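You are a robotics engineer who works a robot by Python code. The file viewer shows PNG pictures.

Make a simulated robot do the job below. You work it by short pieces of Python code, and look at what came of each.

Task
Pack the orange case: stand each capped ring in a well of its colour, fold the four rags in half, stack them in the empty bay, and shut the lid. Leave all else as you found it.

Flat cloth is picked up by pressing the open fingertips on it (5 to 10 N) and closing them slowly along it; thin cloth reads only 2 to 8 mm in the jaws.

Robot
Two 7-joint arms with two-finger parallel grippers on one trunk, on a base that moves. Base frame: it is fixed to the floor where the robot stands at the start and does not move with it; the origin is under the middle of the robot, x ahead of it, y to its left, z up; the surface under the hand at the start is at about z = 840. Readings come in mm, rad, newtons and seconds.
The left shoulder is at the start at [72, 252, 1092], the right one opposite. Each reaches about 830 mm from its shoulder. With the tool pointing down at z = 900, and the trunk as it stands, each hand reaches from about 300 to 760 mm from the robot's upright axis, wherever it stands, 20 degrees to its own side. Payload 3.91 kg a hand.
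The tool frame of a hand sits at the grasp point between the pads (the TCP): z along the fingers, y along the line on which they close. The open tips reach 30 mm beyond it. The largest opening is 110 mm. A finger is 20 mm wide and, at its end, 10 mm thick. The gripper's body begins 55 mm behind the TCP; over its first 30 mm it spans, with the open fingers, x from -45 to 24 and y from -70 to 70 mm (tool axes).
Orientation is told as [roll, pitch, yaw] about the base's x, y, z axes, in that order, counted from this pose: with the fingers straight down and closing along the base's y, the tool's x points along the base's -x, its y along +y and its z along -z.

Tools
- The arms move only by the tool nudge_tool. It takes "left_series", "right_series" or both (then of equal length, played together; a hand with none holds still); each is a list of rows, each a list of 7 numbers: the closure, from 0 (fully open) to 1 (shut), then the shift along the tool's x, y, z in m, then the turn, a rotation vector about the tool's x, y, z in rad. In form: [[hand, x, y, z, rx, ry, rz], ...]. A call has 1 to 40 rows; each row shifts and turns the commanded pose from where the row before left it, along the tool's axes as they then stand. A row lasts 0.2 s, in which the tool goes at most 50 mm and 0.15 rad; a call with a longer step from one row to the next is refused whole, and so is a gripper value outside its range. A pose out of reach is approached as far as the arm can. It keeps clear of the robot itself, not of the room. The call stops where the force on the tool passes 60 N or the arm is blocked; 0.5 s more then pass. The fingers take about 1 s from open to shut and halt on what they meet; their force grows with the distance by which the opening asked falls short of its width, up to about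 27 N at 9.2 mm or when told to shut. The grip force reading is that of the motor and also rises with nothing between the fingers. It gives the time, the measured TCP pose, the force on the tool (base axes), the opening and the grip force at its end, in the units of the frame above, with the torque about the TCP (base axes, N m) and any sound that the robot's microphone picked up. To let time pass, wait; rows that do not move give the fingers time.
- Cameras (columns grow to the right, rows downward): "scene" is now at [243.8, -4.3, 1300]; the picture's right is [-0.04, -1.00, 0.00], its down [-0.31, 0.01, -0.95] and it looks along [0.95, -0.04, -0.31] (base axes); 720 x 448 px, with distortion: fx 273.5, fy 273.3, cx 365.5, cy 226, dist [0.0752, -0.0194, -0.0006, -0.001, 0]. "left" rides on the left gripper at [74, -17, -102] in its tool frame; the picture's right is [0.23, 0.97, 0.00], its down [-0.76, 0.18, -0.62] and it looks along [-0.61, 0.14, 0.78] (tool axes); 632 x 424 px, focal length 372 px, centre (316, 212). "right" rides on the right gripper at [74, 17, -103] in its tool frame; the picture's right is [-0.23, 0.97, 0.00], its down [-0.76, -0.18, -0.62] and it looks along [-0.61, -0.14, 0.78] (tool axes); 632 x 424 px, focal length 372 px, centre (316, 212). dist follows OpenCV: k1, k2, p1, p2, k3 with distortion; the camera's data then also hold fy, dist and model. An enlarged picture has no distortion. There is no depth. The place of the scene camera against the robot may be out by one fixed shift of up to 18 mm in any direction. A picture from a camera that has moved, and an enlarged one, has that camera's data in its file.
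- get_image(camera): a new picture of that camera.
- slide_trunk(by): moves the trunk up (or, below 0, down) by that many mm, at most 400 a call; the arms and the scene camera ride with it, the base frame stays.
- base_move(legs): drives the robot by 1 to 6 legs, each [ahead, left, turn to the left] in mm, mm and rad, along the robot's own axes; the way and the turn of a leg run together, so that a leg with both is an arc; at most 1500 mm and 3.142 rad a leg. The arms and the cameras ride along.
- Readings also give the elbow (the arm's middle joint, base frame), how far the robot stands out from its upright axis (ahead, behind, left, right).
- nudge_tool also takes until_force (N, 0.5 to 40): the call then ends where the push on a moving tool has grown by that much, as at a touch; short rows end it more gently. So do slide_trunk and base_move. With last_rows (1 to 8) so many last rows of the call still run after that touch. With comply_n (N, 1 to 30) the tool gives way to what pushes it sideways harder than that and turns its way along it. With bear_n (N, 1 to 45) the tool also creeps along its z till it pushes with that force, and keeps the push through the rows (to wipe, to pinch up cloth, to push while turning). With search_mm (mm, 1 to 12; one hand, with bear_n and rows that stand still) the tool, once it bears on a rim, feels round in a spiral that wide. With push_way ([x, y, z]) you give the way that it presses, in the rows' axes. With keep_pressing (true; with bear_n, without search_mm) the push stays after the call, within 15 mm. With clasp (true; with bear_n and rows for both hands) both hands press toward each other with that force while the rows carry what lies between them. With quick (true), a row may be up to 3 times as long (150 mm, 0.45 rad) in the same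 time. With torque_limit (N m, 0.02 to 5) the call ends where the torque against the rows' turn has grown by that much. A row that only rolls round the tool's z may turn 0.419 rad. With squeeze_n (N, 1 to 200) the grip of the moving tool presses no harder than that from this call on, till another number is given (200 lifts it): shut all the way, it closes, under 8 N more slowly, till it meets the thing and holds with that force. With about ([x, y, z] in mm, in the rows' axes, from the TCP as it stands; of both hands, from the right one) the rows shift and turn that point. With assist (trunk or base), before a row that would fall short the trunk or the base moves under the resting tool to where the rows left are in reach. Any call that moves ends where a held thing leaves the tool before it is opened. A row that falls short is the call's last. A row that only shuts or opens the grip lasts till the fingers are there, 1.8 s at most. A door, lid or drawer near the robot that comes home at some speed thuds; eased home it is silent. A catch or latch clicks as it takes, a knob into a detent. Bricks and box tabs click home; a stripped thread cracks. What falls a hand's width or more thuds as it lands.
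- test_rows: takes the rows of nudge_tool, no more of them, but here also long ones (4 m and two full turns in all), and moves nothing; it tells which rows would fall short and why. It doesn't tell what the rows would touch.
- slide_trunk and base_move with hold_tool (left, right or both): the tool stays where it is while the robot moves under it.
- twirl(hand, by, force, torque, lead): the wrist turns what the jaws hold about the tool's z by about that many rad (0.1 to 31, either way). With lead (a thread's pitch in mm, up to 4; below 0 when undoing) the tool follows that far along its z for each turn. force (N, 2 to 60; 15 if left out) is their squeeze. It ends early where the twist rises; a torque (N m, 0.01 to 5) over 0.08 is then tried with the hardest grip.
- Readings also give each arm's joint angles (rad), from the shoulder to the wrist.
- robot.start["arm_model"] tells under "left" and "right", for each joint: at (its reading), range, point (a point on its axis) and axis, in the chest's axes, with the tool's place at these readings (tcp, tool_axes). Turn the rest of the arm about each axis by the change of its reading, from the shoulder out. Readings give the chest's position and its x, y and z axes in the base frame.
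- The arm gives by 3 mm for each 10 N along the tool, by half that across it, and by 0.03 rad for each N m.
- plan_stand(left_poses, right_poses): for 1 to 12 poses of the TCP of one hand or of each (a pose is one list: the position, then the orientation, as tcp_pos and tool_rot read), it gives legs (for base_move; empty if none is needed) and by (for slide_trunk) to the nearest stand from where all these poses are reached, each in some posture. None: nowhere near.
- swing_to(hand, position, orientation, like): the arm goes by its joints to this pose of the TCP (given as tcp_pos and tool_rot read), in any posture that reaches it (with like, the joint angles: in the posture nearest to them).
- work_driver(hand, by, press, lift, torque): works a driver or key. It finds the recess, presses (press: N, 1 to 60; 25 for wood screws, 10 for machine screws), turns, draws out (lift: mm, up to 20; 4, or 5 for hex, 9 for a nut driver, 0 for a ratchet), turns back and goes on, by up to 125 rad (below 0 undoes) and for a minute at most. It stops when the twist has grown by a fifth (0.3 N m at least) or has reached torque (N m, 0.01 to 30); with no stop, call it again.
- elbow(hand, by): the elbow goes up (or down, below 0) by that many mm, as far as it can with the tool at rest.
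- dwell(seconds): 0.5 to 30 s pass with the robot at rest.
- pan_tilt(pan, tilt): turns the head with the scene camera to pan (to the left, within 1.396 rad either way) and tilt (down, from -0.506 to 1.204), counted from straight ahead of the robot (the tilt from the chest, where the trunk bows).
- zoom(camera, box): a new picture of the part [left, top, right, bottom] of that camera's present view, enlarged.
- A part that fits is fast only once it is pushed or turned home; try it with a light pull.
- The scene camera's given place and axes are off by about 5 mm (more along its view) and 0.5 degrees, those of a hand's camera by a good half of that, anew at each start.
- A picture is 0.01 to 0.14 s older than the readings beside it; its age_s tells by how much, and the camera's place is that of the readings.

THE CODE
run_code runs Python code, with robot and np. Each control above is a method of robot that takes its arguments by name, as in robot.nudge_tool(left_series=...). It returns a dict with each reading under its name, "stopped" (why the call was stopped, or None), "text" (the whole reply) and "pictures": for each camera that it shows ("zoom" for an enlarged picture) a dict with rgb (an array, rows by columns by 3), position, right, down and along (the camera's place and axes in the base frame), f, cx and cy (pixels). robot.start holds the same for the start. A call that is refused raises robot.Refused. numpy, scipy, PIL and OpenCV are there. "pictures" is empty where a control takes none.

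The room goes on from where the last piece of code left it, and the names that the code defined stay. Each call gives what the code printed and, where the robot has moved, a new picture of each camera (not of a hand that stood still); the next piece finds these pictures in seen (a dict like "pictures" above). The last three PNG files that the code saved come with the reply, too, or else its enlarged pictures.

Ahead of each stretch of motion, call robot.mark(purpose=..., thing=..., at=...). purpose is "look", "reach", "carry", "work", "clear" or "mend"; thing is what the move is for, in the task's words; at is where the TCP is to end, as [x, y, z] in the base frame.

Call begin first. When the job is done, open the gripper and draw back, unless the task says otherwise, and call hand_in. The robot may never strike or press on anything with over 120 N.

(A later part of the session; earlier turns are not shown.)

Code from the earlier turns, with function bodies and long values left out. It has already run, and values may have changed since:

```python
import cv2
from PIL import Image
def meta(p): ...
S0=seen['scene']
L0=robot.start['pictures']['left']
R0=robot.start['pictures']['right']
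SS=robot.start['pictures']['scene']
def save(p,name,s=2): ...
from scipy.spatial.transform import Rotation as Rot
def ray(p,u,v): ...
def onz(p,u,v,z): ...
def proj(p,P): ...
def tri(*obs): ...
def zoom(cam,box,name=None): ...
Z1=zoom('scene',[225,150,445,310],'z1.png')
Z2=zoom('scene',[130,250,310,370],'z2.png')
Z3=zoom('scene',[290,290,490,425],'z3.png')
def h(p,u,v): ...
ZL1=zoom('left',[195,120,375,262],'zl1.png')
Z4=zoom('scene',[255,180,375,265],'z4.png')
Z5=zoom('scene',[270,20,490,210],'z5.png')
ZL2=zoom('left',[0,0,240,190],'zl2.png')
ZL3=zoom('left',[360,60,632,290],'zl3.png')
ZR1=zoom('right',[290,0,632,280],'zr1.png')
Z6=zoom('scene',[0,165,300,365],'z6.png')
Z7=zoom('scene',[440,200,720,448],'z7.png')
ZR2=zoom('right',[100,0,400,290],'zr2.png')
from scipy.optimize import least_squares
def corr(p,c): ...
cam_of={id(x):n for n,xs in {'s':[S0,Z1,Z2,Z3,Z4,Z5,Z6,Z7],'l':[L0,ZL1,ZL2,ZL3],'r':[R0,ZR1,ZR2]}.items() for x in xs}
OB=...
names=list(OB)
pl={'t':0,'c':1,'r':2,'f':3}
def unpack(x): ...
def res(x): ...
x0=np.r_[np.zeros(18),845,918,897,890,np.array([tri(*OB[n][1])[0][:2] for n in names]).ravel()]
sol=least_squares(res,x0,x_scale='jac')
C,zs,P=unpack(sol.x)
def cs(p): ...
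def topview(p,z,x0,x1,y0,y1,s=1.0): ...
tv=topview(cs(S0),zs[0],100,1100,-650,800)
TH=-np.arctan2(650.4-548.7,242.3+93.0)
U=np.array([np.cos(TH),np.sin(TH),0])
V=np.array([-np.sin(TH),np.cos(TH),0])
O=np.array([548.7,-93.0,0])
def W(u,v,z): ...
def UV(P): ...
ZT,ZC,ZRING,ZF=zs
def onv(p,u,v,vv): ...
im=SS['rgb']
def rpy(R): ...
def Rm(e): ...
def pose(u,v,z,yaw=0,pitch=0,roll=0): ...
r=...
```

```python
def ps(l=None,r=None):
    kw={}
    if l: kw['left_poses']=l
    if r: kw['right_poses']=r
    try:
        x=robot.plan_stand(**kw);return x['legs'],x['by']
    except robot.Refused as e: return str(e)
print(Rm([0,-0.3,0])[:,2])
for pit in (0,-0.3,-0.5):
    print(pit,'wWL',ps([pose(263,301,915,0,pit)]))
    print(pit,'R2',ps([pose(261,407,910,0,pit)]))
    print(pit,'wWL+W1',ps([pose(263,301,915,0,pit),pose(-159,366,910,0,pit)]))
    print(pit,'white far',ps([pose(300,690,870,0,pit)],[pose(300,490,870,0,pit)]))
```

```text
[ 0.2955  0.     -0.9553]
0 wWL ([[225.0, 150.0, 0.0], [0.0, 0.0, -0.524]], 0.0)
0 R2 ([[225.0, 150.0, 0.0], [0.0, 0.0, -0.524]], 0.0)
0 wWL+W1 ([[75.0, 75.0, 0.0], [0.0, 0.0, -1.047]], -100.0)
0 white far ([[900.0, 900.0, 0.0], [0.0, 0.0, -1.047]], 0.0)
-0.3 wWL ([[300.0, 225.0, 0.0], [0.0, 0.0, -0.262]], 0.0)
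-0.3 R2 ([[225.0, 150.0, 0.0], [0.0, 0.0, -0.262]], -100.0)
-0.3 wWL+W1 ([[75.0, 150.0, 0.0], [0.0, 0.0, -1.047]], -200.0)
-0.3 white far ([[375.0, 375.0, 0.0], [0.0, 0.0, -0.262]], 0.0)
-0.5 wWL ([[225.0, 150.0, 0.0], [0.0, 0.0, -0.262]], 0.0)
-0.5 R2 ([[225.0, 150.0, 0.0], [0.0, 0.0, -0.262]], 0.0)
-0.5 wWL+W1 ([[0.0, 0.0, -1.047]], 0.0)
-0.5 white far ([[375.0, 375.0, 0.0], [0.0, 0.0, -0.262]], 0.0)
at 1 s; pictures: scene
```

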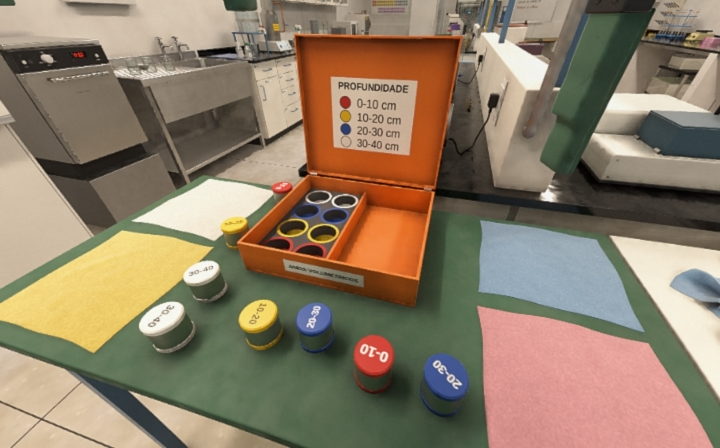

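```python
ST=dict(r)if False else None
ST=robot.dwell(seconds=0.5) if False else dict(robot.start)
def cur(hand,st=None):
    st=st or ST
    return np.array(st[hand+'_tcp_pos'],float),Rm(st[hand+'_tool_rot'])
def row(p0,R0_,p1,R1,g):
    return [float(g)]+list(map(float,R0_.T@(p1-p0)/1000))+list(map(float,Rot.from_matrix(R0_.T@R1).as_rotvec()))
def test(hand,wps):
    p,R=cur(hand);rows=[]
    for P_,e in wps:
        R1=Rm(e);rows.append(row(p,R,np.array(P_,float),R1,0));p,R=np.array(P_,float),R1
    return robot.test_rows(**{hand+'_series':rows})
x=test('left',[([450,200,1000],[0,0,0]),([300,200,912],[0,-0.3,0])]);print(x)
x=test('left',[([450,200,1000],[0,0,0]),([800,200,912],[0,-0.3,0])]);print(x)
```

```text
{'stopped': None, 'text': 'left hand would fall short: row 2 (row 2: joint 4 at its end (1 is at the shoulder); short by 65.0 mm and 0.105 rad; the last pose is in reach with the trunk moved by 150.0 mm; with assist the robot looks for a place from which the rows are in reach)', 'left hand would fall short': 'row 2 (row 2: joint 4 at its end (1 is at the shoulder); short by 65.0 mm and 0.105 rad; the last pose is in reach with the trunk moved by 150.0 mm; with assist the robot looks for a place from which the rows are in reach)', 'pictures': {}}
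{'stopped': None, 'text': 'left hand would fall short: row 2 (row 2: the arm is stretched; short by 38.0 mm and 0.035 rad; no clear posture reaches the last pose from here; it does with the base 100.0 mm ahead and 0.0 to the left; it does with the tool turned by [0.0, -0.524, 0.0] rad about the base axes; with assist the robot looks for a place from which the rows are in reach)', 'left hand would fall short': 'row 2 (row 2: the arm is stretched; short by 38.0 mm and 0.035 rad; no clear posture reaches the last pose from here; it does with the base 100.0 mm ahead and 0.0 to the left; it does with the tool turned by [0.0, -0.524, 0.0] rad about the base axes; with assist the robot looks for a place from which the rows are in reach)', 'pictures': {}}
at 1 s; pictures: scene
```

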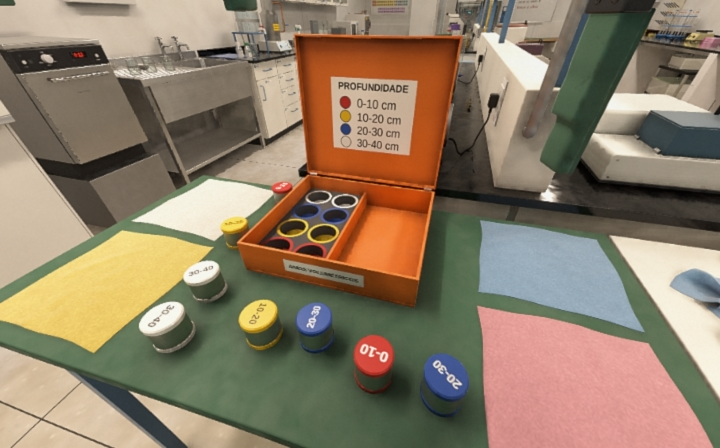

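```python
import time,re
def short(x):
    t=x['text'];m=re.search(r'short by ([\d.]+) mm and ([\d.]+) rad',t)
    return '  ok ' if 'fall short' not in t or m is None else '%2d/%02d'%(min(99,float(m.group(1))),min(99,100*float(m.group(2))))
t0=time.time()
for pit in (0,-0.3):
    print('pitch',pit)
    for x_ in (780,750,720,690,400,350,300,250):
        print(x_,[short(test('left',[([500,200,1000],[0,0,0]),([x_,y_,912],[0,pit,0])])) for y_ in (500,400,300,200,100,0,-100)])
print(time.time()-t0)
```

```text
pitch 0
780 ['99/00', '99/00', '74/00', '71/00', '86/00', '99/00', '99/00']
750 ['99/00', '72/01', '43/00', '40/00', '56/00', '89/00', '99/00']
720 ['99/00', '44/00', '10/00', ' 8/00', '25/00', '59/00', '99/00']
690 ['76/00', '15/00', '  ok ', '  ok ', '  ok ', '29/00', '90/00']
400 ['  ok ', '  ok ', '  ok ', '  ok ', '  ok ', '  ok ', '  ok ']
350 ['  ok ', '  ok ', '  ok ', '  ok ', '  ok ', '  ok ', '  ok ']
300 ['  ok ', '  ok ', '31/00', '24/00', '  ok ', '  ok ', '  ok ']
250 ['  ok ', '70/00', '85/00', '75/00', '42/00', '  ok ', ' 4/00']
pitch -0.3
780 ['99/08', '52/03', '16/01', '14/01', '34/03', '72/05', '99/08']
750 ['84/07', '19/01', '  ok ', '  ok ', '  ok ', '37/03', '99/07']
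720 ['57/03', '  ok ', '  ok ', '  ok ', '  ok ', '  ok ', '73/05']
690 ['31/01', '  ok ', '  ok ', '  ok ', '  ok ', '  ok ', '47/03']
400 ['  ok ', '  ok ', '  ok ', '  ok ', '  ok ', '  ok ', '  ok ']
350 ['  ok ', '  ok ', '31/05', '25/03', '  ok ', '  ok ', '  ok ']
300 ['  ok ', '73/07', '77/08', '66/08', '43/05', '  ok ', '10/00']
250 ['  ok ', '99/12', '99/14', '99/12', '95/10', '40/03', '47/03']
10.92966914176941
at 1 s; pictures: scene
```

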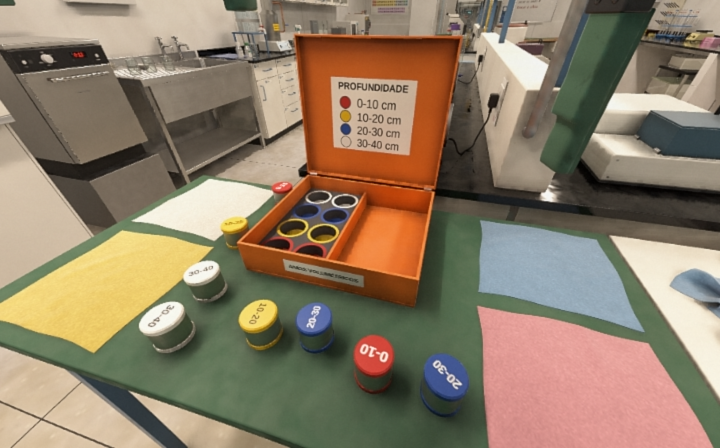

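```python
def upd(r,show=True):
    global ST
    ST=dict(ST);ST.update({k:v for k,v in r.items() if k not in('pictures',)})
    if show: brief(r)
    return r
def brief(r):
    skip=('joint angles','elbow','stands out','chest axes','head pan','trunk travel','torque','pictures','_tcp_pos','_tool_rot','_wrist_force','_grip_','chest position','robot x, y')
    print('--',' | '.join(l for l in r['text'].split('\n') if not any(s in l.split(':')[0] for s in skip)))
    for hd in('left','right'):
        if hd+'_tcp_pos' in r:
            e=np.array(r[hd+'_tool_rot'])-[0,0,TH]
            print(' ',hd,'uvz',UV(r[hd+'_tcp_pos']),'rpy',e.round(3),'F',r[hd+'_wrist_force'],'w',r[hd+'_grip_width'],'gf',r[hd+'_grip_force'],'q',np.round(r[hd+'_joint angles'],2))
    b=r.get('robot x, y, heading')
    if b is not None: print('  base',UV(b[:2]),round(b[2]-TH,3),'chest',r['chest position'])
def leg_to(u,v,yaw=0):
    x,y,a=ST['robot x, y, heading'];T=W(u,v,0)[:2]-[x,y]
    d=np.array([[np.cos(a),np.sin(a)],[-np.sin(a),np.cos(a)]])@T;w=TH+yaw-a
    if abs(w)>1e-4: d=np.linalg.solve(np.array([[np.sin(w),-(1-np.cos(w))],[1-np.cos(w),np.sin(w)]])/w,d)
    return [float(d[0]),float(d[1]),float(w)]
def onu(p,u,v,uu):
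    o,d=ray(p,u,v);t=(uu-(o-O)@U)/(d@U);return o+t*d
for uu in(-220,-200,-180): print('leg',UV(onu(cs(S0),85,378,uu)),UV(onu(cs(S0),170,440,uu)))
L=leg_to(-500,230);print(L)
robot.mark(purpose="reach",thing="capped rings and the case",at=list(W(-90,350,1292)))
r=upd(robot.base_move(legs=[L]));print(r['text'])
```

```text
leg [-220.   543.9  735.5] [-220.   487.8  479.1]
leg [-200.   644.4  639.1] [-200.   577.9  335.5]
leg [-180.   744.9  542.8] [-180.   668.1  192. ]
[97.45172536595918, 290.1104901284619, -0.30149114726564763]
-- t: 4.7
  left uvz [ -86.7  348.4 1292.2] rpy [ 0.002 -0.003 -0.013] F [0.2, 0.1, 0.0] w 110.0 gf 0.0 q [ 2.96  0.41 -1.57  1.38 -0.81  2.01 -2.  ]
  right uvz [-105.4   47.4 1215. ] rpy [ 0.    -0.002 -0.017] F [-0.2, 0.2, 0.0] w 110.0 gf 0.1 q [ 2.85  0.68 -1.54  1.76 -0.87  1.92 -1.91]
  base [-496.9  228.5] -0.003 chest [191.8, 255.9, 1102.2]
t: 4.7
left_tcp_pos: [566.9, 265.6, 1292.2]
left_tool_rot: [0.002, -0.003, -0.307]
left_wrist_force: [0.2, 0.1, 0.0]
left_torque: [-0.01, 0.04, 0.0]
left_grip_width: 110.0
left_grip_force: 0.0
left_joint angles: [2.958, 0.408, -1.571, 1.377, -0.813, 2.014, -2.0]
left_elbow: [512.1, 528.9, 1332.0]
right_tcp_pos: [461.6, -17.0, 1215.0]
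right_tool_rot: [0.0, -0.002, -0.311]
right_wrist_force: [-0.2, 0.2, 0.0]
right_torque: [-0.02, -0.03, -0.01]
right_grip_width: 110.0
right_grip_force: 0.1
right_joint angles: [2.85, 0.679, -1.541, 1.761, -0.871, 1.918, -1.911]
right_elbow: [272.3, -228.0, 1282.0]
trunk travel left (down, up): [-356.0, 158.0]
robot x, y, heading: [139.5, 269.9, -0.297]
stands out: [460.0, 300.0, 420.0, 500.0]
chest position: [191.8, 255.9, 1102.2]
chest axes: [[0.8242, -0.2559, -0.5051], [0.2964, 0.9551, -0.0003], [0.4825, -0.1495, 0.8631]]
head pan, tilt: [-0.012, 0.639]
at 5 s; pictures: scene, right, left
```

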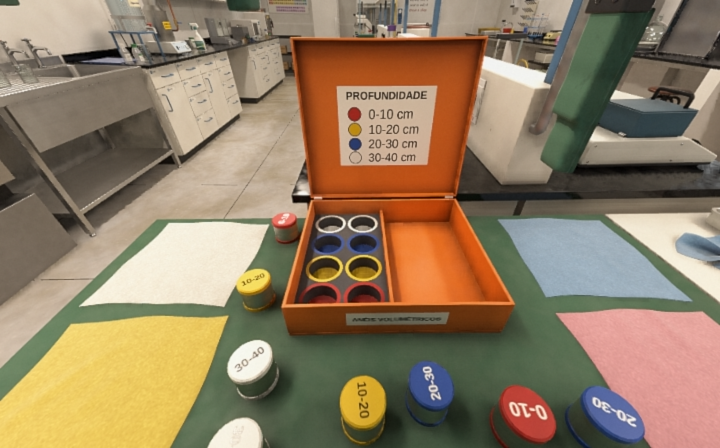

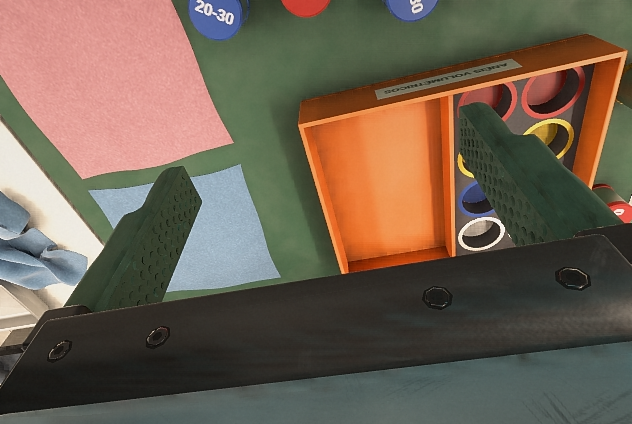

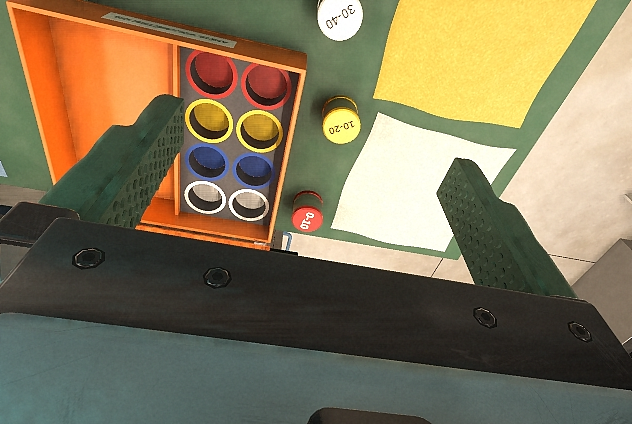

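```python
S1,L1,R1_=seen['scene'],seen['left'],seen['right']
WELL={c+s:np.array([u,v]) for c,u in zip('RYBW',(45.5,118,190.5,263)) for s,v in zip('RL',(225.6,301.6))}
RING={'B1':(-101.7,145.8),'R1':(-130.5,42.7),'Y1':(-118.4,230.8),'W1':(-159.1,366.3),'W2':(-64.9,380.8),'Y2':(77.2,421.5),'R2':(261.3,407.6),'B2':(-130.5,-53.1)}
def circ(u,v,z,r,n=60): return np.array([W(u+r*np.cos(a),v+r*np.sin(a),z) for a in np.linspace(0,2*np.pi,n+1)])
def seg(a,b,n=20): return np.array([W(*(np.array(a,float)*(1-t)+np.array(b,float)*t)) for t in np.linspace(0,1,n)])
def model():
    cs_=[circ(*w,ZF,r) for w in WELL.values() for r in(29.5,35.5)]+[circ(*q,ZRING-1.5,27.5) for q in RING.values()]
    k=[(0,0),(312,0),(312,350),(0,350),(0,0)]
    cs_+=[seg((*a,ZC),(*b,ZC)) for a,b in zip(k,k[1:])]
    return cs_
def overlay(p,curves,name,s=2,box=None):
    im=cv2.resize(p['rgb'],None,fx=s,fy=s,interpolation=cv2.INTER_CUBIC).copy()
    for c in curves:
        ok=((c-p['position'])@p['along'])/np.linalg.norm(c-p['position'],axis=1)>0.45
        if ok.sum()<1: continue
        uv=(proj(p,c[ok])+0.5)*s-0.5
        for a in uv: cv2.circle(im,(int(round(a[0])),int(round(a[1]))),1,(0,255,255),-1)
    Image.fromarray(im).save(name)
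ZL4=zoom('left',[140,30,380,260]);ZR4=zoom('right',[280,0,632,280]);Z8=zoom('scene',[230,190,530,448])
def rotc(c,dyaw): 
    R=Rot.from_euler('z',dyaw).as_matrix();return np.r_[R@c[:3],R@c[3:]]
overlay(corr(ZL4,rotc(C['l'],-0.304)),model(),'a.png');overlay(corr(ZR4,rotc(C['r'],-0.304)),model(),'b.png');overlay(corr(Z8,rotc(C['s'],-0.304)),model(),'c.png')
```

```text
at 5 s; pictures: a.png, b.png, c.png
```

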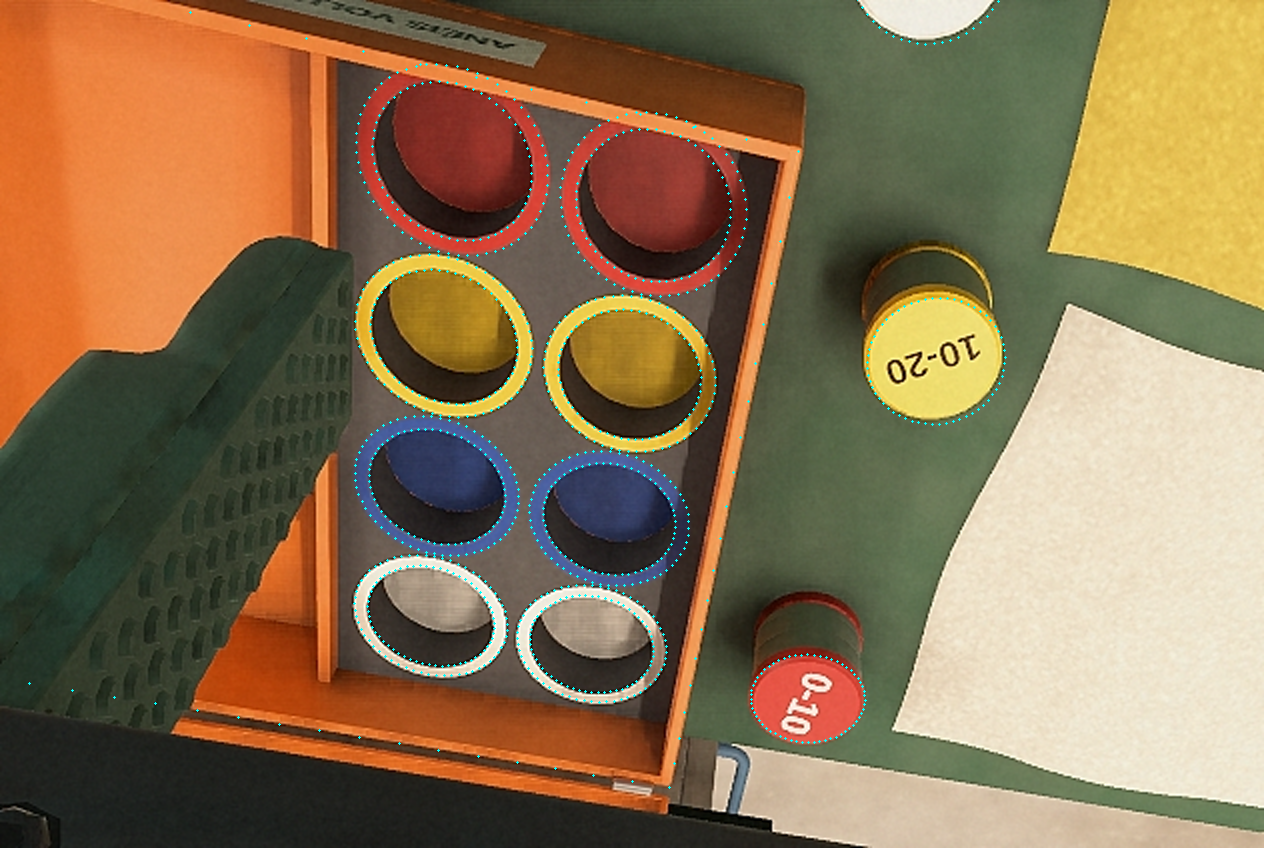

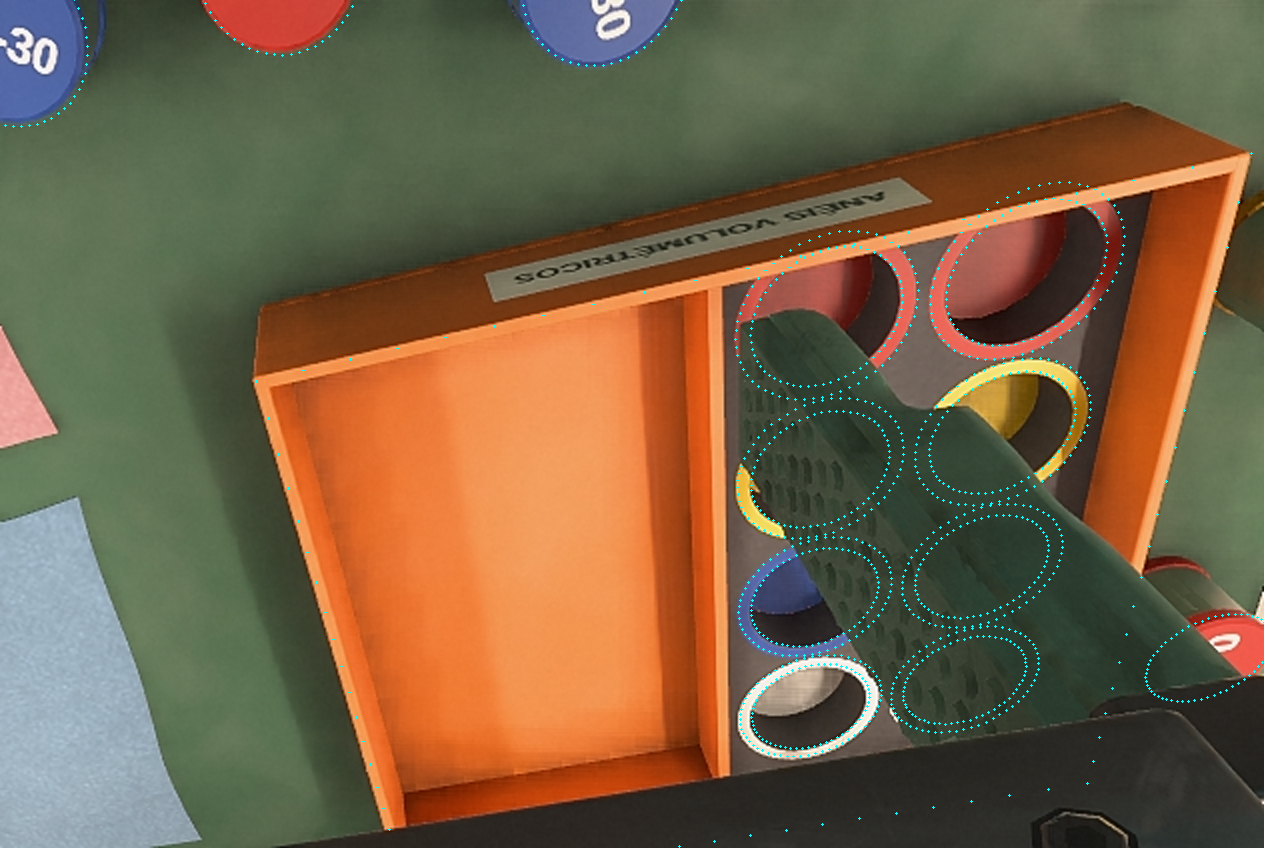

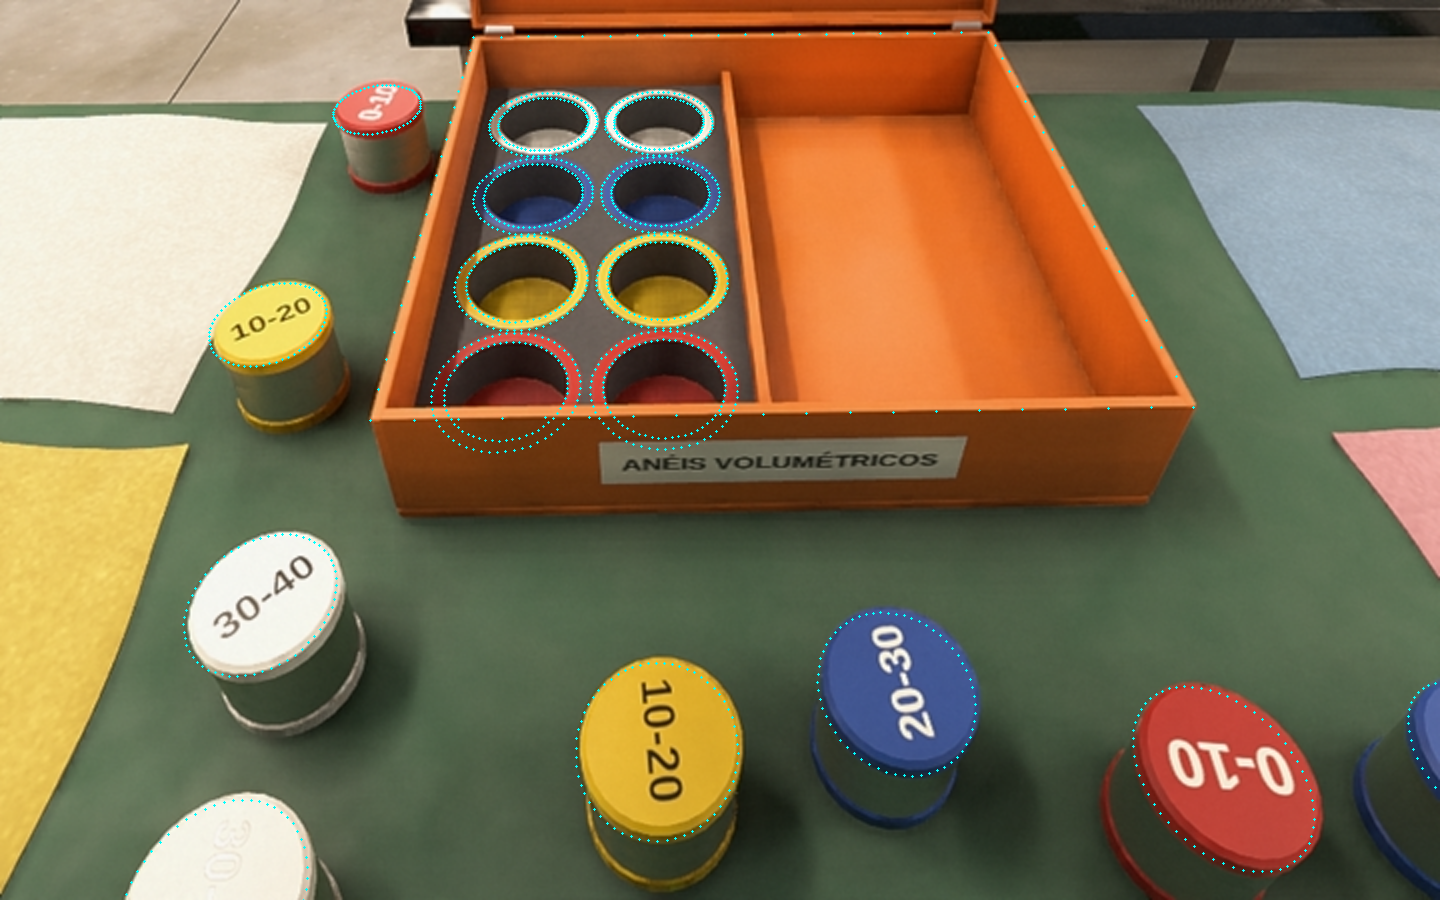

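```python
from scipy.spatial.transform import Slerp
print('divider',UV(tri(h(corr(ZL4,rotc(C['l'],-0.304)),325,682),h(corr(Z8,rotc(C['s'],-0.304)),727,72))[0]))
def RT(yaw=0,pitch=0,roll=0): return Rm([roll,pitch,TH+yaw])
GRIP={'left':0.0,'right':0.0}
def gw(w): return float(np.clip(1-w/110,0,1))
def dense(p0,R0_,g0,wps,blend=60):
    # wps: (pos,R or None,grip or None[,blend])
    Ps=[np.array(p0,float)];Rs=[R0_];Gs=[g0];Bs=[0]
    for w in wps:
        Ps.append(np.array(w[0],float));Rs.append(w[1] if w[1] is not None else Rs[-1]);Gs.append(w[2] if len(w)>2 and w[2] is not None else Gs[-1]);Bs.append(w[3] if len(w)>3 else blend)
    n=len(Ps)-1;Ps=np.array(Ps);Ls=np.maximum(np.linalg.norm(np.diff(Ps,axis=0),axis=1),1e-6)
    ts=np.linspace(0,n,n*100+1);P=np.stack([np.interp(ts,range(n+1),Ps[:,k]) for k in range(3)],1)
    for i in range(1,n):
        a=min(Bs[i]/Ls[i-1],0.5);b=min(Bs[i]/Ls[i],0.5)
        if a*b<=0: continue
        A=Ps[i]+(Ps[i-1]-Ps[i])*a;B=Ps[i]+(Ps[i+1]-Ps[i])*b
        m=(ts>=i-a)&(ts<=i+b);s=np.interp(ts[m],[i-a,i,i+b],[0,.5,1])[:,None]
        P[m]=(1-s)**2*A+2*s*(1-s)*Ps[i]+s*s*B
    R=Slerp(range(n+1),Rot.from_matrix(np.array(Rs)))(ts);G=np.interp(ts,range(n+1),Gs)
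    return P,R,G
def plan(hand,wps,v=44,w=0.13,N=None,start=None,ease=True,vs=None):
    p0,R0_=cur(hand) if start is None else start[:2]
    P,R,G=dense(p0,R0_,GRIP[hand] if start is None else start[2],wps)
    vv=np.full(len(P)-1,float(v)) if vs is None else np.repeat(np.array(vs,float),100)
    c=np.maximum(np.maximum(np.linalg.norm(np.diff(P,axis=0),axis=1)/vv,(R[:-1].inv()*R[1:]).magnitude()/w),np.abs(np.diff(G))/0.25)+1e-9
    c=np.r_[0,np.cumsum(c)];tot=c[-1]
    def prof(n):
        s=np.ones(n)
        if ease and n>=3: s[0]=0.55;s[-1]=0.4
        if ease and n>=5: s[-2]=0.75
        return s
    n=1
    while tot/prof(n).sum()>1: n+=1
    if N: n=max(n,N)
    s=np.cumsum(prof(n));s=s/s[-1]*tot;idx=np.interp(s,c,np.arange(len(c)))
    Pk=np.stack([np.interp(idx,range(len(P)),P[:,k]) for k in range(3)],1);Rk=Slerp(range(len(P)),R)(np.clip(idx,0,len(P)-1)).as_matrix();Gk=np.interp(idx,range(len(P)),G)
    rows=[];p,Rr=p0,R0_
    for a,b,g in zip(Pk,Rk,Gk): rows.append(row(p,Rr,a,b,g));p,Rr=a,b
    return rows
def still(g,n=1): return [[float(g),0,0,0,0,0,0] for _ in range(n)]
def pad(l,r_):
    n=max(len(l),len(r_));return l+still(l[-1][0],n-len(l)),r_+still(r_[-1][0],n-len(r_))
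def series(left=None,right=None):
    if left and right: left,right=pad(left,right)
    kw={}
    if left: kw['left_series']=left
    if right: kw['right_series']=right
    return kw
def chk(left=None,right=None):
    x=robot.test_rows(**series(left,right));return x['text']
def go(left=None,right=None,force=False,**kw):
    s=series(left,right)
    if not force:
        t=robot.test_rows(**s)['text']
        if 'fall short' in t and 'short by' in t: print('NOT MOVED:',t);raise RuntimeError('short')
    r=robot.nudge_tool(**s,**kw)
    for hd,x in(('left',left),('right',right)):
        if x: GRIP[hd]=x[-1][0]
    upd(r);return r
def tcp_for(u,v,z,R,d=22): return W(u,v,z)-d*R[:,2]
RL=RT(-0.5);RR_=RT(0.5)
l=plan('left',[(tcp_for(*RING['Y2'],ZRING-7+55,RT(-0.2)),RT(-0.2),gw(76))])
rr=plan('right',[(tcp_for(*RING['R1'],ZRING-7+55,RT(0.4)),RT(0.4),gw(76))],N=len(l))
print(len(l),len(rr),chk(l,rr))
```

```text
divider [306.8 178.3 886. ]
10 10 every row is in reach
at 5 s; pictures: scene
```

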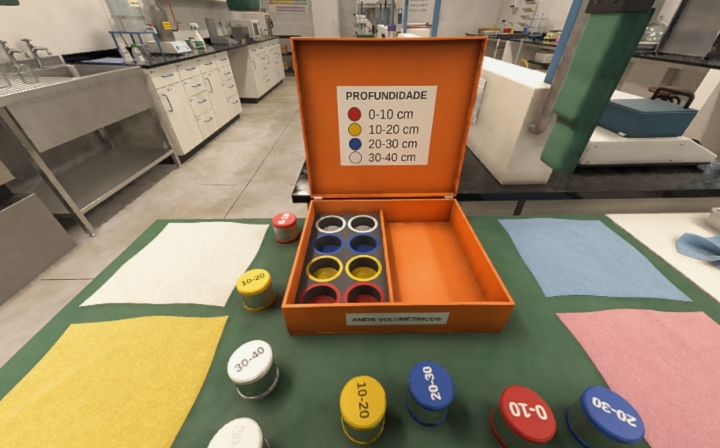

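```python
RL=RT(-0.6);RR_=RT(0.6)
pl_=tcp_for(*RING['Y2'],ZRING-7+50,RL);pr_=tcp_for(*RING['R1'],ZRING-7+50,RR_)
l=plan('left',[(pl_+[0,0,90],RL,gw(78)),(pl_,None,None)])
rr=plan('right',[(pr_+[0,0,90],RR_,gw(78)),(pr_,None,None)],N=len(l))
robot.mark(purpose="reach",thing="yellow capped ring and red capped ring",at=list(pl_))
r=go(l,rr)
```

```text
-- t: 7.4 | left joints allow a turn about the tool's z of: [0.175, -6.109] | right joints allow a turn about the tool's z of: [5.411, -0.698]
  left uvz [ 77.3 421.5 956.7] rpy [-0.004  0.002 -0.605] F [-0.2, -0.3, -0.1] w 78.5 gf 0.0 q [ 2.33  0.6  -1.76  1.51 -1.38  1.53 -2.85]
  right uvz [-131.2   42.6  956.9] rpy [0.    0.002 0.6  ] F [0.0, -0.1, 0.1] w 79.0 gf 0.1 q [ 2.38  0.87 -1.68  2.33 -1.36  1.52 -2.3 ]
  base [-496.9  228.6] -0.003 chest [191.6, 255.6, 1102.3]
at 7 s; pictures: scene, right, left
```

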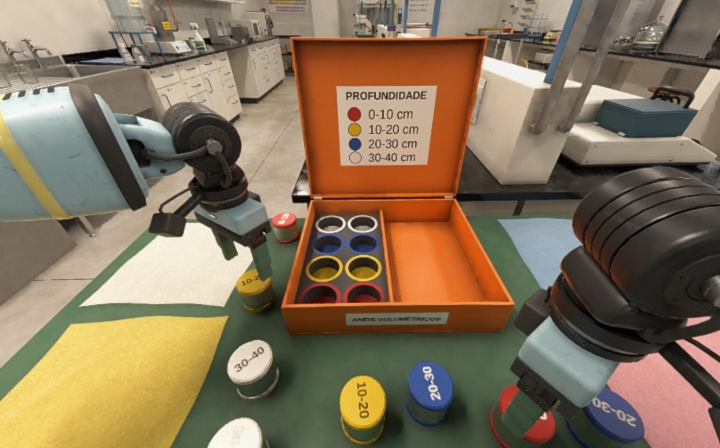

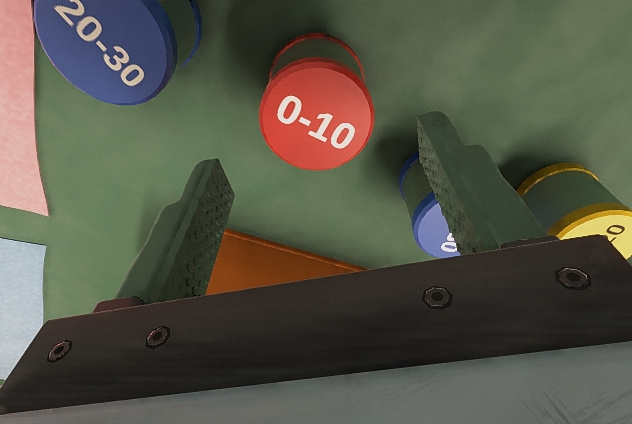

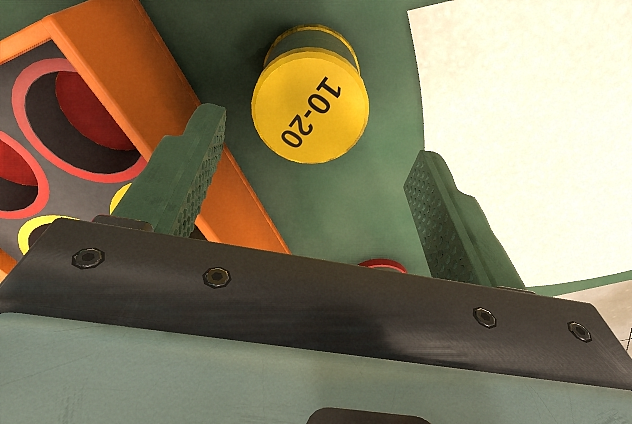

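```python
from scipy.ndimage import map_coordinates
def edgefit(p,curvefn,x0,prior,search=(10,6,4,3),mask=None,minG=4,sig=1.0):
    lab=cv2.GaussianBlur(cv2.cvtColor(p['rgb'],cv2.COLOR_RGB2LAB).astype(np.float32),(0,0),sig);lab[...,0]*=0.6
    H,Wd=lab.shape[:2];x=np.array(x0,float);x0=x.copy()
    for sr in search:
        P,Tn,keep=curvefn(x)
        a=proj(p,P);t=proj(p,P+0.2*Tn)-a;t/=np.linalg.norm(t,axis=1)[:,None];n=np.stack([t[:,1],-t[:,0]],1)
        ok=keep&(a[:,0]>sr+2)&(a[:,0]<Wd-sr-3)&(a[:,1]>sr+2)&(a[:,1]<H-sr-3)&(((P-p['position'])@p['along'])>20)
        if mask is not None: ok&=mask[np.clip(a[:,1].astype(int),0,H-1),np.clip(a[:,0].astype(int),0,Wd-1)]
        s=np.arange(-sr-.5,sr+.51,0.25);q=a[:,None]+s[None,:,None]*n[:,None]
        val=np.stack([map_coordinates(lab[...,k],[q[...,1],q[...,0]],order=1,mode='nearest') for k in range(3)],-1)
        g=np.linalg.norm(val[:,4:]-val[:,:-4],axis=2);sc=s[2:-2]
        k=np.argmax(g*np.exp(-0.5*(sc/(1.5*sr))**2),1);gm=g[np.arange(len(g)),k];ok&=(gm>minG)&(k>0)&(k<len(sc)-1)
        tg=a+sc[k][:,None]*n
        f=lambda y:np.r_[np.sum((proj(p,curvefn(y)[0][ok])-tg[ok])*n[ok],1),(y-x0)/prior]
        so=least_squares(f,x,loss='soft_l1' if sr>4 else 'cauchy',f_scale=max(0.6,sr/5));x=so.x
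    e=so.fun[:ok.sum()]
    return x,dict(n=int(ok.sum()),inl=int((abs(e)<1).sum()),med=round(float(np.median(abs(e))),2),P=curvefn(x)[0][ok])
A_=np.linspace(0,2*np.pi,120,endpoint=False);CA=np.cos(A_)[:,None]*U+np.sin(A_)[:,None]*V;TA=-np.sin(A_)[:,None]*U+np.cos(A_)[:,None]*V
RD=dict(r=27.0,H=51.0,ch=1.5,cap=7.0)
def ringcurves(p,c0):
    d=p['position']-c0;d[2]=0;d/=np.linalg.norm(d);f=CA@d
    def fn(x):
        c=W(x[0],x[1],x[2]);r=x[3] if len(x)>3 else RD['r'];H=x[4] if len(x)>4 else RD['H'];cap=x[5] if len(x)>5 else RD['cap']
        P=np.r_[c+r*CA-[0,0,RD['ch']],c+r*CA-[0,0,cap],c+r*CA-[0,0,H-RD['ch']]]
        return P,np.r_[TA,TA,TA],np.r_[f<0.2,f>0.55,f>0.55]
    return fn
def fitring(p,u,v,z,free=False,pz=4,**kw):
    x0=[u,v,z]+([27,51,7] if free else [])
    return edgefit(p,ringcurves(p,W(u,v,z)),x0,np.array([8,8,pz]+([2,3,2] if free else [])),**kw)
ZA=zoom('left',[220,10,420,180]);ZB=zoom('right',[220,15,420,185])
for p,k,nm in((ZA,'Y2','a.png'),(ZB,'R1','b.png')):
    x,i=fitring(p,*RING[k],ZRING,free=True,pz=0.05,search=(25,12,6,4),sig=1.5);print(k,RING[k],x,i['n'],i['inl'],i['med']);overlay(p,[i['P']],nm)
```

```text
Y2 (77.2, 421.5) [ 74.247  419.7411 892.1739  27.9951  42.5086   8.6936] 143 126 0.25
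R1 (-130.5, 42.7) [-127.8      43.9246  892.1739   27.8765   42.6819    9.4385] 142 125 0.29
at 7 s; pictures: a.png, b.png
```

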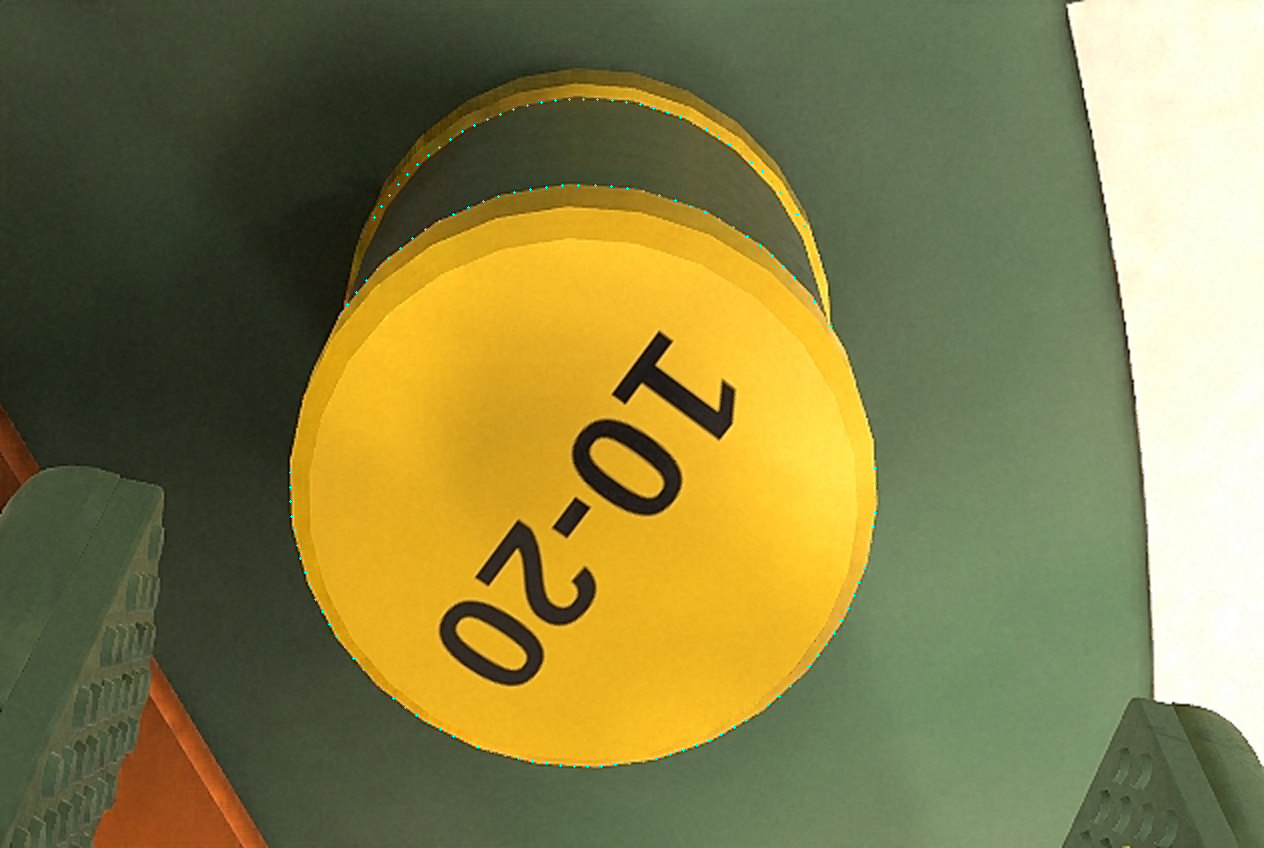

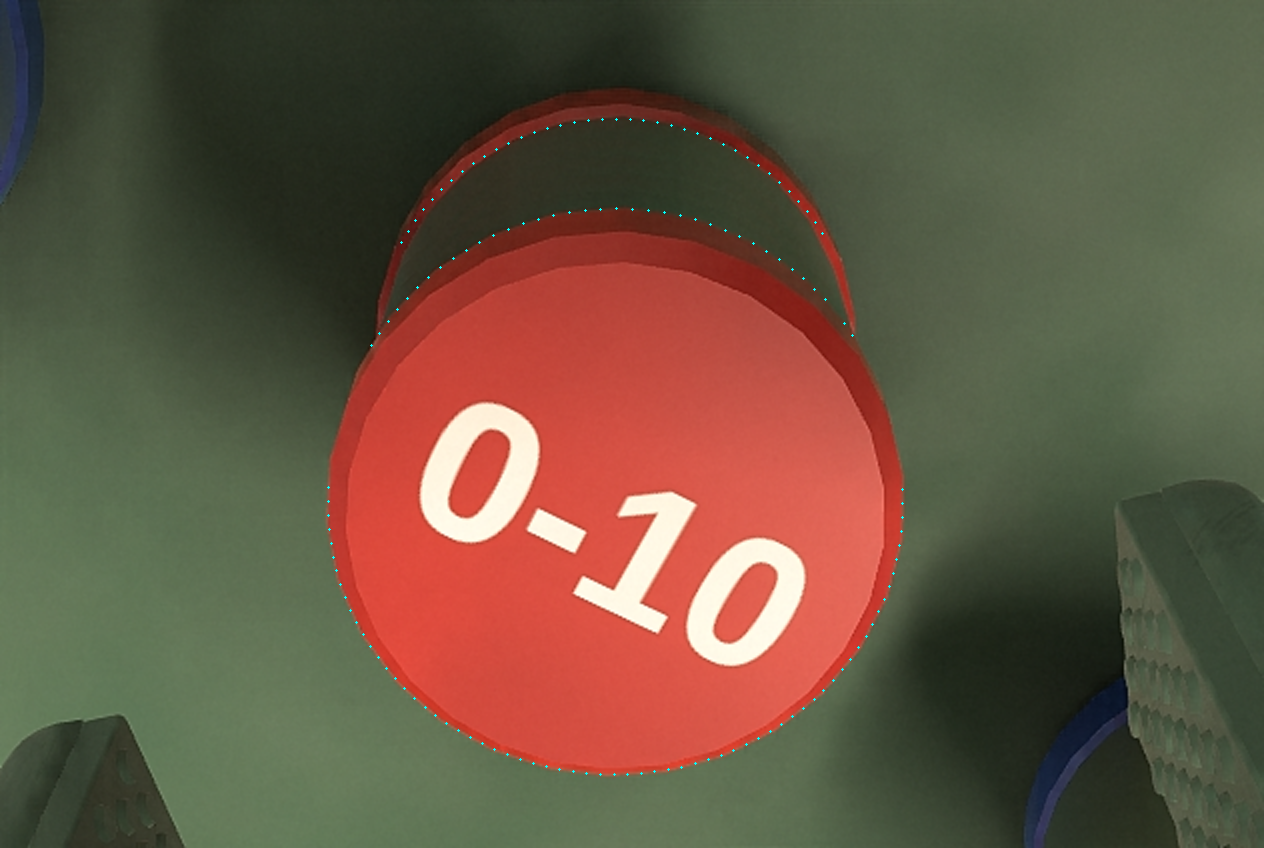

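```python
def fingers(hand,st=None):
    st=st or ST;p,R=cur(hand,st);w=st[hand+'_grip_width']/2;out=[]
    for s in(1,-1):
        for a,b in(((10,w,30),(-10,w,30)),((10,w,30),(10,w,-30)),((-10,w,30),(-10,w,-30)),((10,w,30),(10,w+10,30))):
            a=np.array(a,float)*[1,s,1];b=np.array(b,float)*[1,s,1]
            out.append(np.array([p+R@(a+(b-a)*t) for t in np.linspace(0,1,15)]))
    return out
ZA=zoom('left',[130,70,510,260]);ZB=zoom('right',[140,80,520,270])
overlay(ZA,fingers('left'),'a.png');overlay(ZB,fingers('right'),'b.png')
```

```text
at 7 s; pictures: a.png, b.png
```

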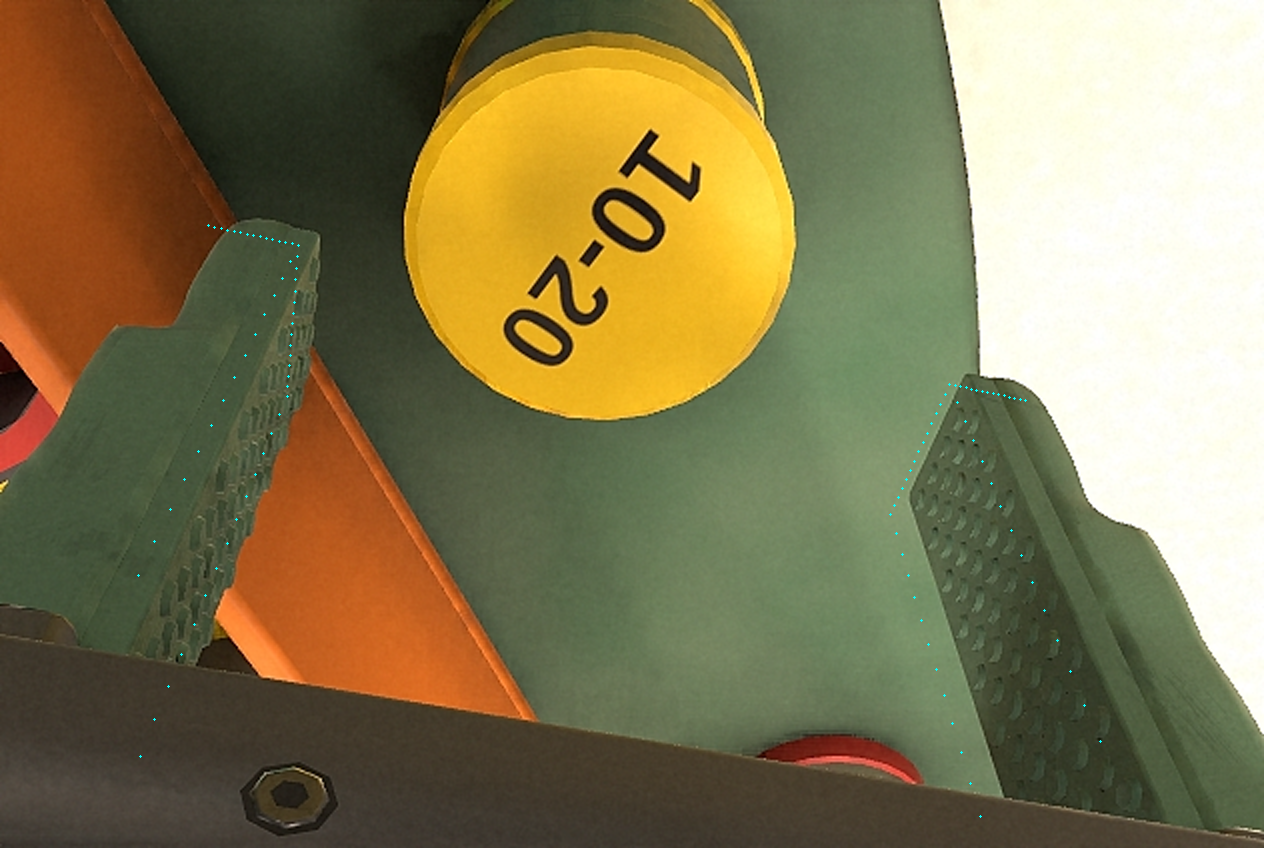

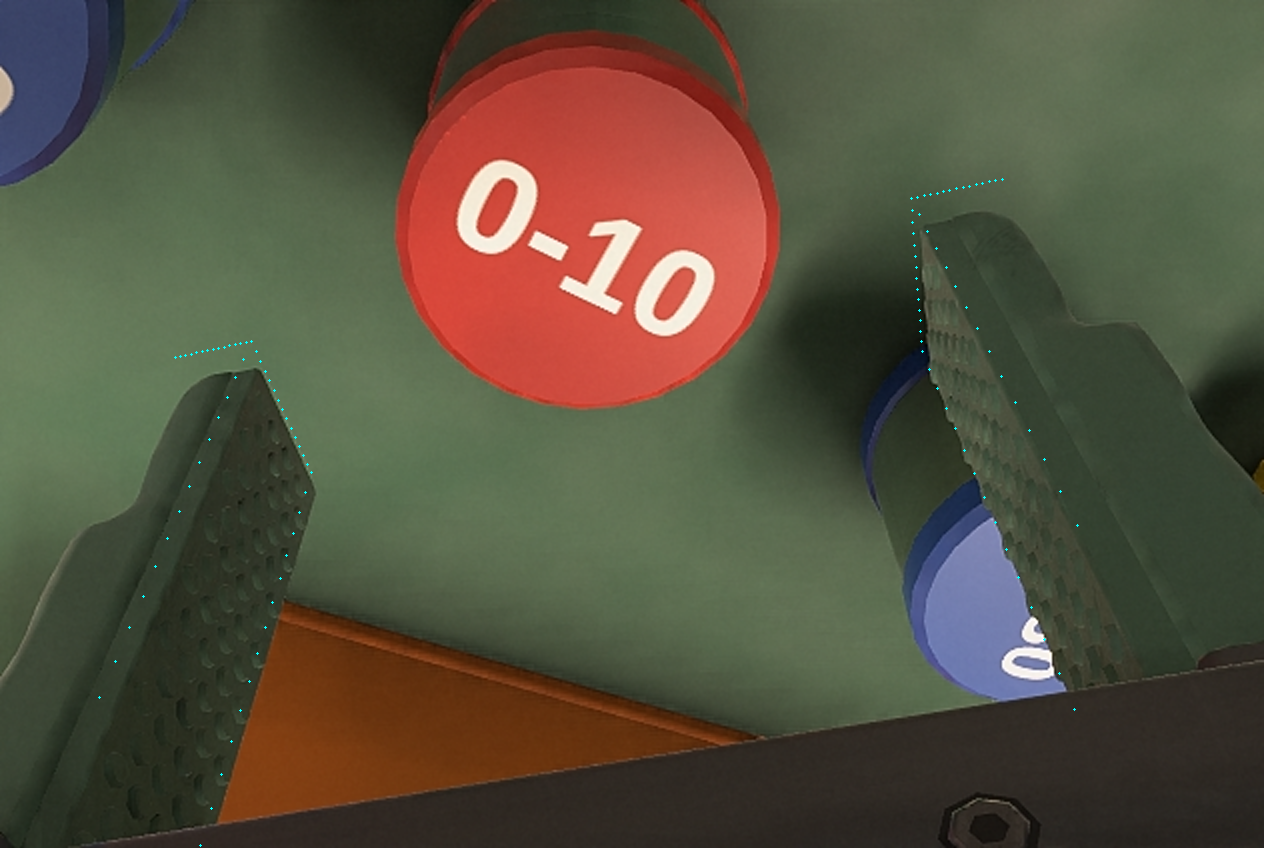

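```python
MC={}
def mount(hand,p,c=None,st=None):
    c=MC[hand] if c is None else c;R=cur(hand,st)[1];return corr(p,np.r_[R@c[:3],R@c[3:6]])
for hand,p,obs in(('left',ZA,[((1,-1),319,234),((1,1),966,374),((-1,1),909,496)]),('right',ZB,[((1,-1),258,369),((-1,-1),316,490),((1,1),920,226)])):
    P0,R=cur(hand);w=ST[hand+'_grip_width']/2
    rot=Rm(robot.start[hand+'_tool_rot']).T@C[hand[0]][3:]*0.6
    def f(x):
        q=mount(hand,p,np.r_[x[:3],rot]);return np.concatenate([proj(q,P0+R@np.array([a*x[3],b*w,30]))[0]-[u/2-.25,v/2-.25] for (a,b),u,v in obs]+[x[:3]/3])
    so=least_squares(f,[0,0,0,9]);MC[hand]=np.r_[so.x[:3],rot];print(hand,so.x,rot,so.fun.round(1))
def ringcurves(p,c0):
    d=p['position']-c0;d[2]=0;d/=np.linalg.norm(d);f=CA@d
    def fn(x):
        c=W(x[0],x[1],x[2]);r=x[3] if len(x)>3 else RD['r'];H=x[4] if len(x)>4 else RD['H'];cap=x[5] if len(x)>5 else RD['cap']
        P=np.r_[c+r*CA-[0,0,RD['ch']],c+r*CA-[0,0,cap],c+r*CA-[0,0,H]]
        return P,np.r_[TA,TA,TA],np.r_[f<0.2,f>0.55,f>0.55]
    return fn
RD=dict(r=27.3,H=40.5,ch=1.8,cap=8.7)
for hand,k in(('left','Y2'),('right','R1')):
    p=mount(hand,seen[hand])
    x,i=edgefit(p,ringcurves(p,W(*RING[k],0)),[*RING[k],ZRING,27.5,41,9],np.array([8,8,.05,2,3,2]));print(k,RING[k],x,i['n'],i['inl'],i['med'])
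    x,i=fitring(p,*RING[k],ZRING);print(x,i['n'],i['inl'],i['med'])
```

```text
left [-1.7289 -1.7101 -1.256   9.2726] [ 0.0029 -0.0014 -0.002 ] [ 0.  -0.3 -0.2  0.4  0.1  0.1 -0.6 -0.6 -0.4]
right [ 1.8069 -0.1267  2.1491  9.4945] [ 0.0031  0.0022 -0.0019] [ 0.3 -1.3 -0.5  0.2  0.2  1.   0.6 -0.   0.7]
Y2 (77.2, 421.5) [ 75.0348 416.5461 892.1739  28.2637  40.8658   8.6648] 141 131 0.23
[ 72.8518 417.5362 897.8114] 142 129 0.25
R1 (-130.5, 42.7) [-130.1763   41.7436  892.1738   27.5391   40.9259    9.5532] 144 128 0.22
[-130.9849   41.4273  893.9072] 144 126 0.24
at 7 s; pictures: none, as the robot has not moved
```

```python
pl_=tcp_for(73.2,417.4,896.5-7.5,RL);pr_=tcp_for(-130.8,41.5,893.3-7.5,RR_)
l=plan('left',[(pl_+[0,0,25],RL,gw(74)),(pl_,None,gw(70))],v=25);rr=plan('right',[(pr_+[0,0,25],RR_,gw(74)),(pr_,None,gw(70))],v=25,N=len(l))
l,rr=pad(l,rr)
robot.mark(purpose="reach",thing="yellow capped ring and red capped ring",at=list(pl_))
r=go(l+still(gw(70))+still(gw(42)),rr+still(gw(70))+still(gw(42)))
```

```text
-- t: 8.9 | left_mean force: [0.09, -0.03, -0.24] | right_mean force: [0.05, 0.38, -0.17] | left joints allow a turn about the tool's z of: [0.175, -5.934] | right joints allow a turn about the tool's z of: [5.236, -0.698]
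  left uvz [ 73.1 417.6 911.1] rpy [ 0.006 -0.002 -0.598] F [0.0, -0.3, -0.1] w 54.5 gf 27.3 q [ 2.26  0.6  -1.78  1.54 -1.44  1.46 -2.81]
  right uvz [-130.6   41.5  907.9] rpy [0.    0.002 0.6  ] F [-0.2, 1.1, 0.2] w 54.2 gf 26.8 q [ 2.29  0.87 -1.76  2.35 -1.51  1.46 -2.28]
  base [-496.9  228.6] -0.003 chest [191.6, 255.8, 1102.3]
at 9 s; pictures: scene, right, left
```

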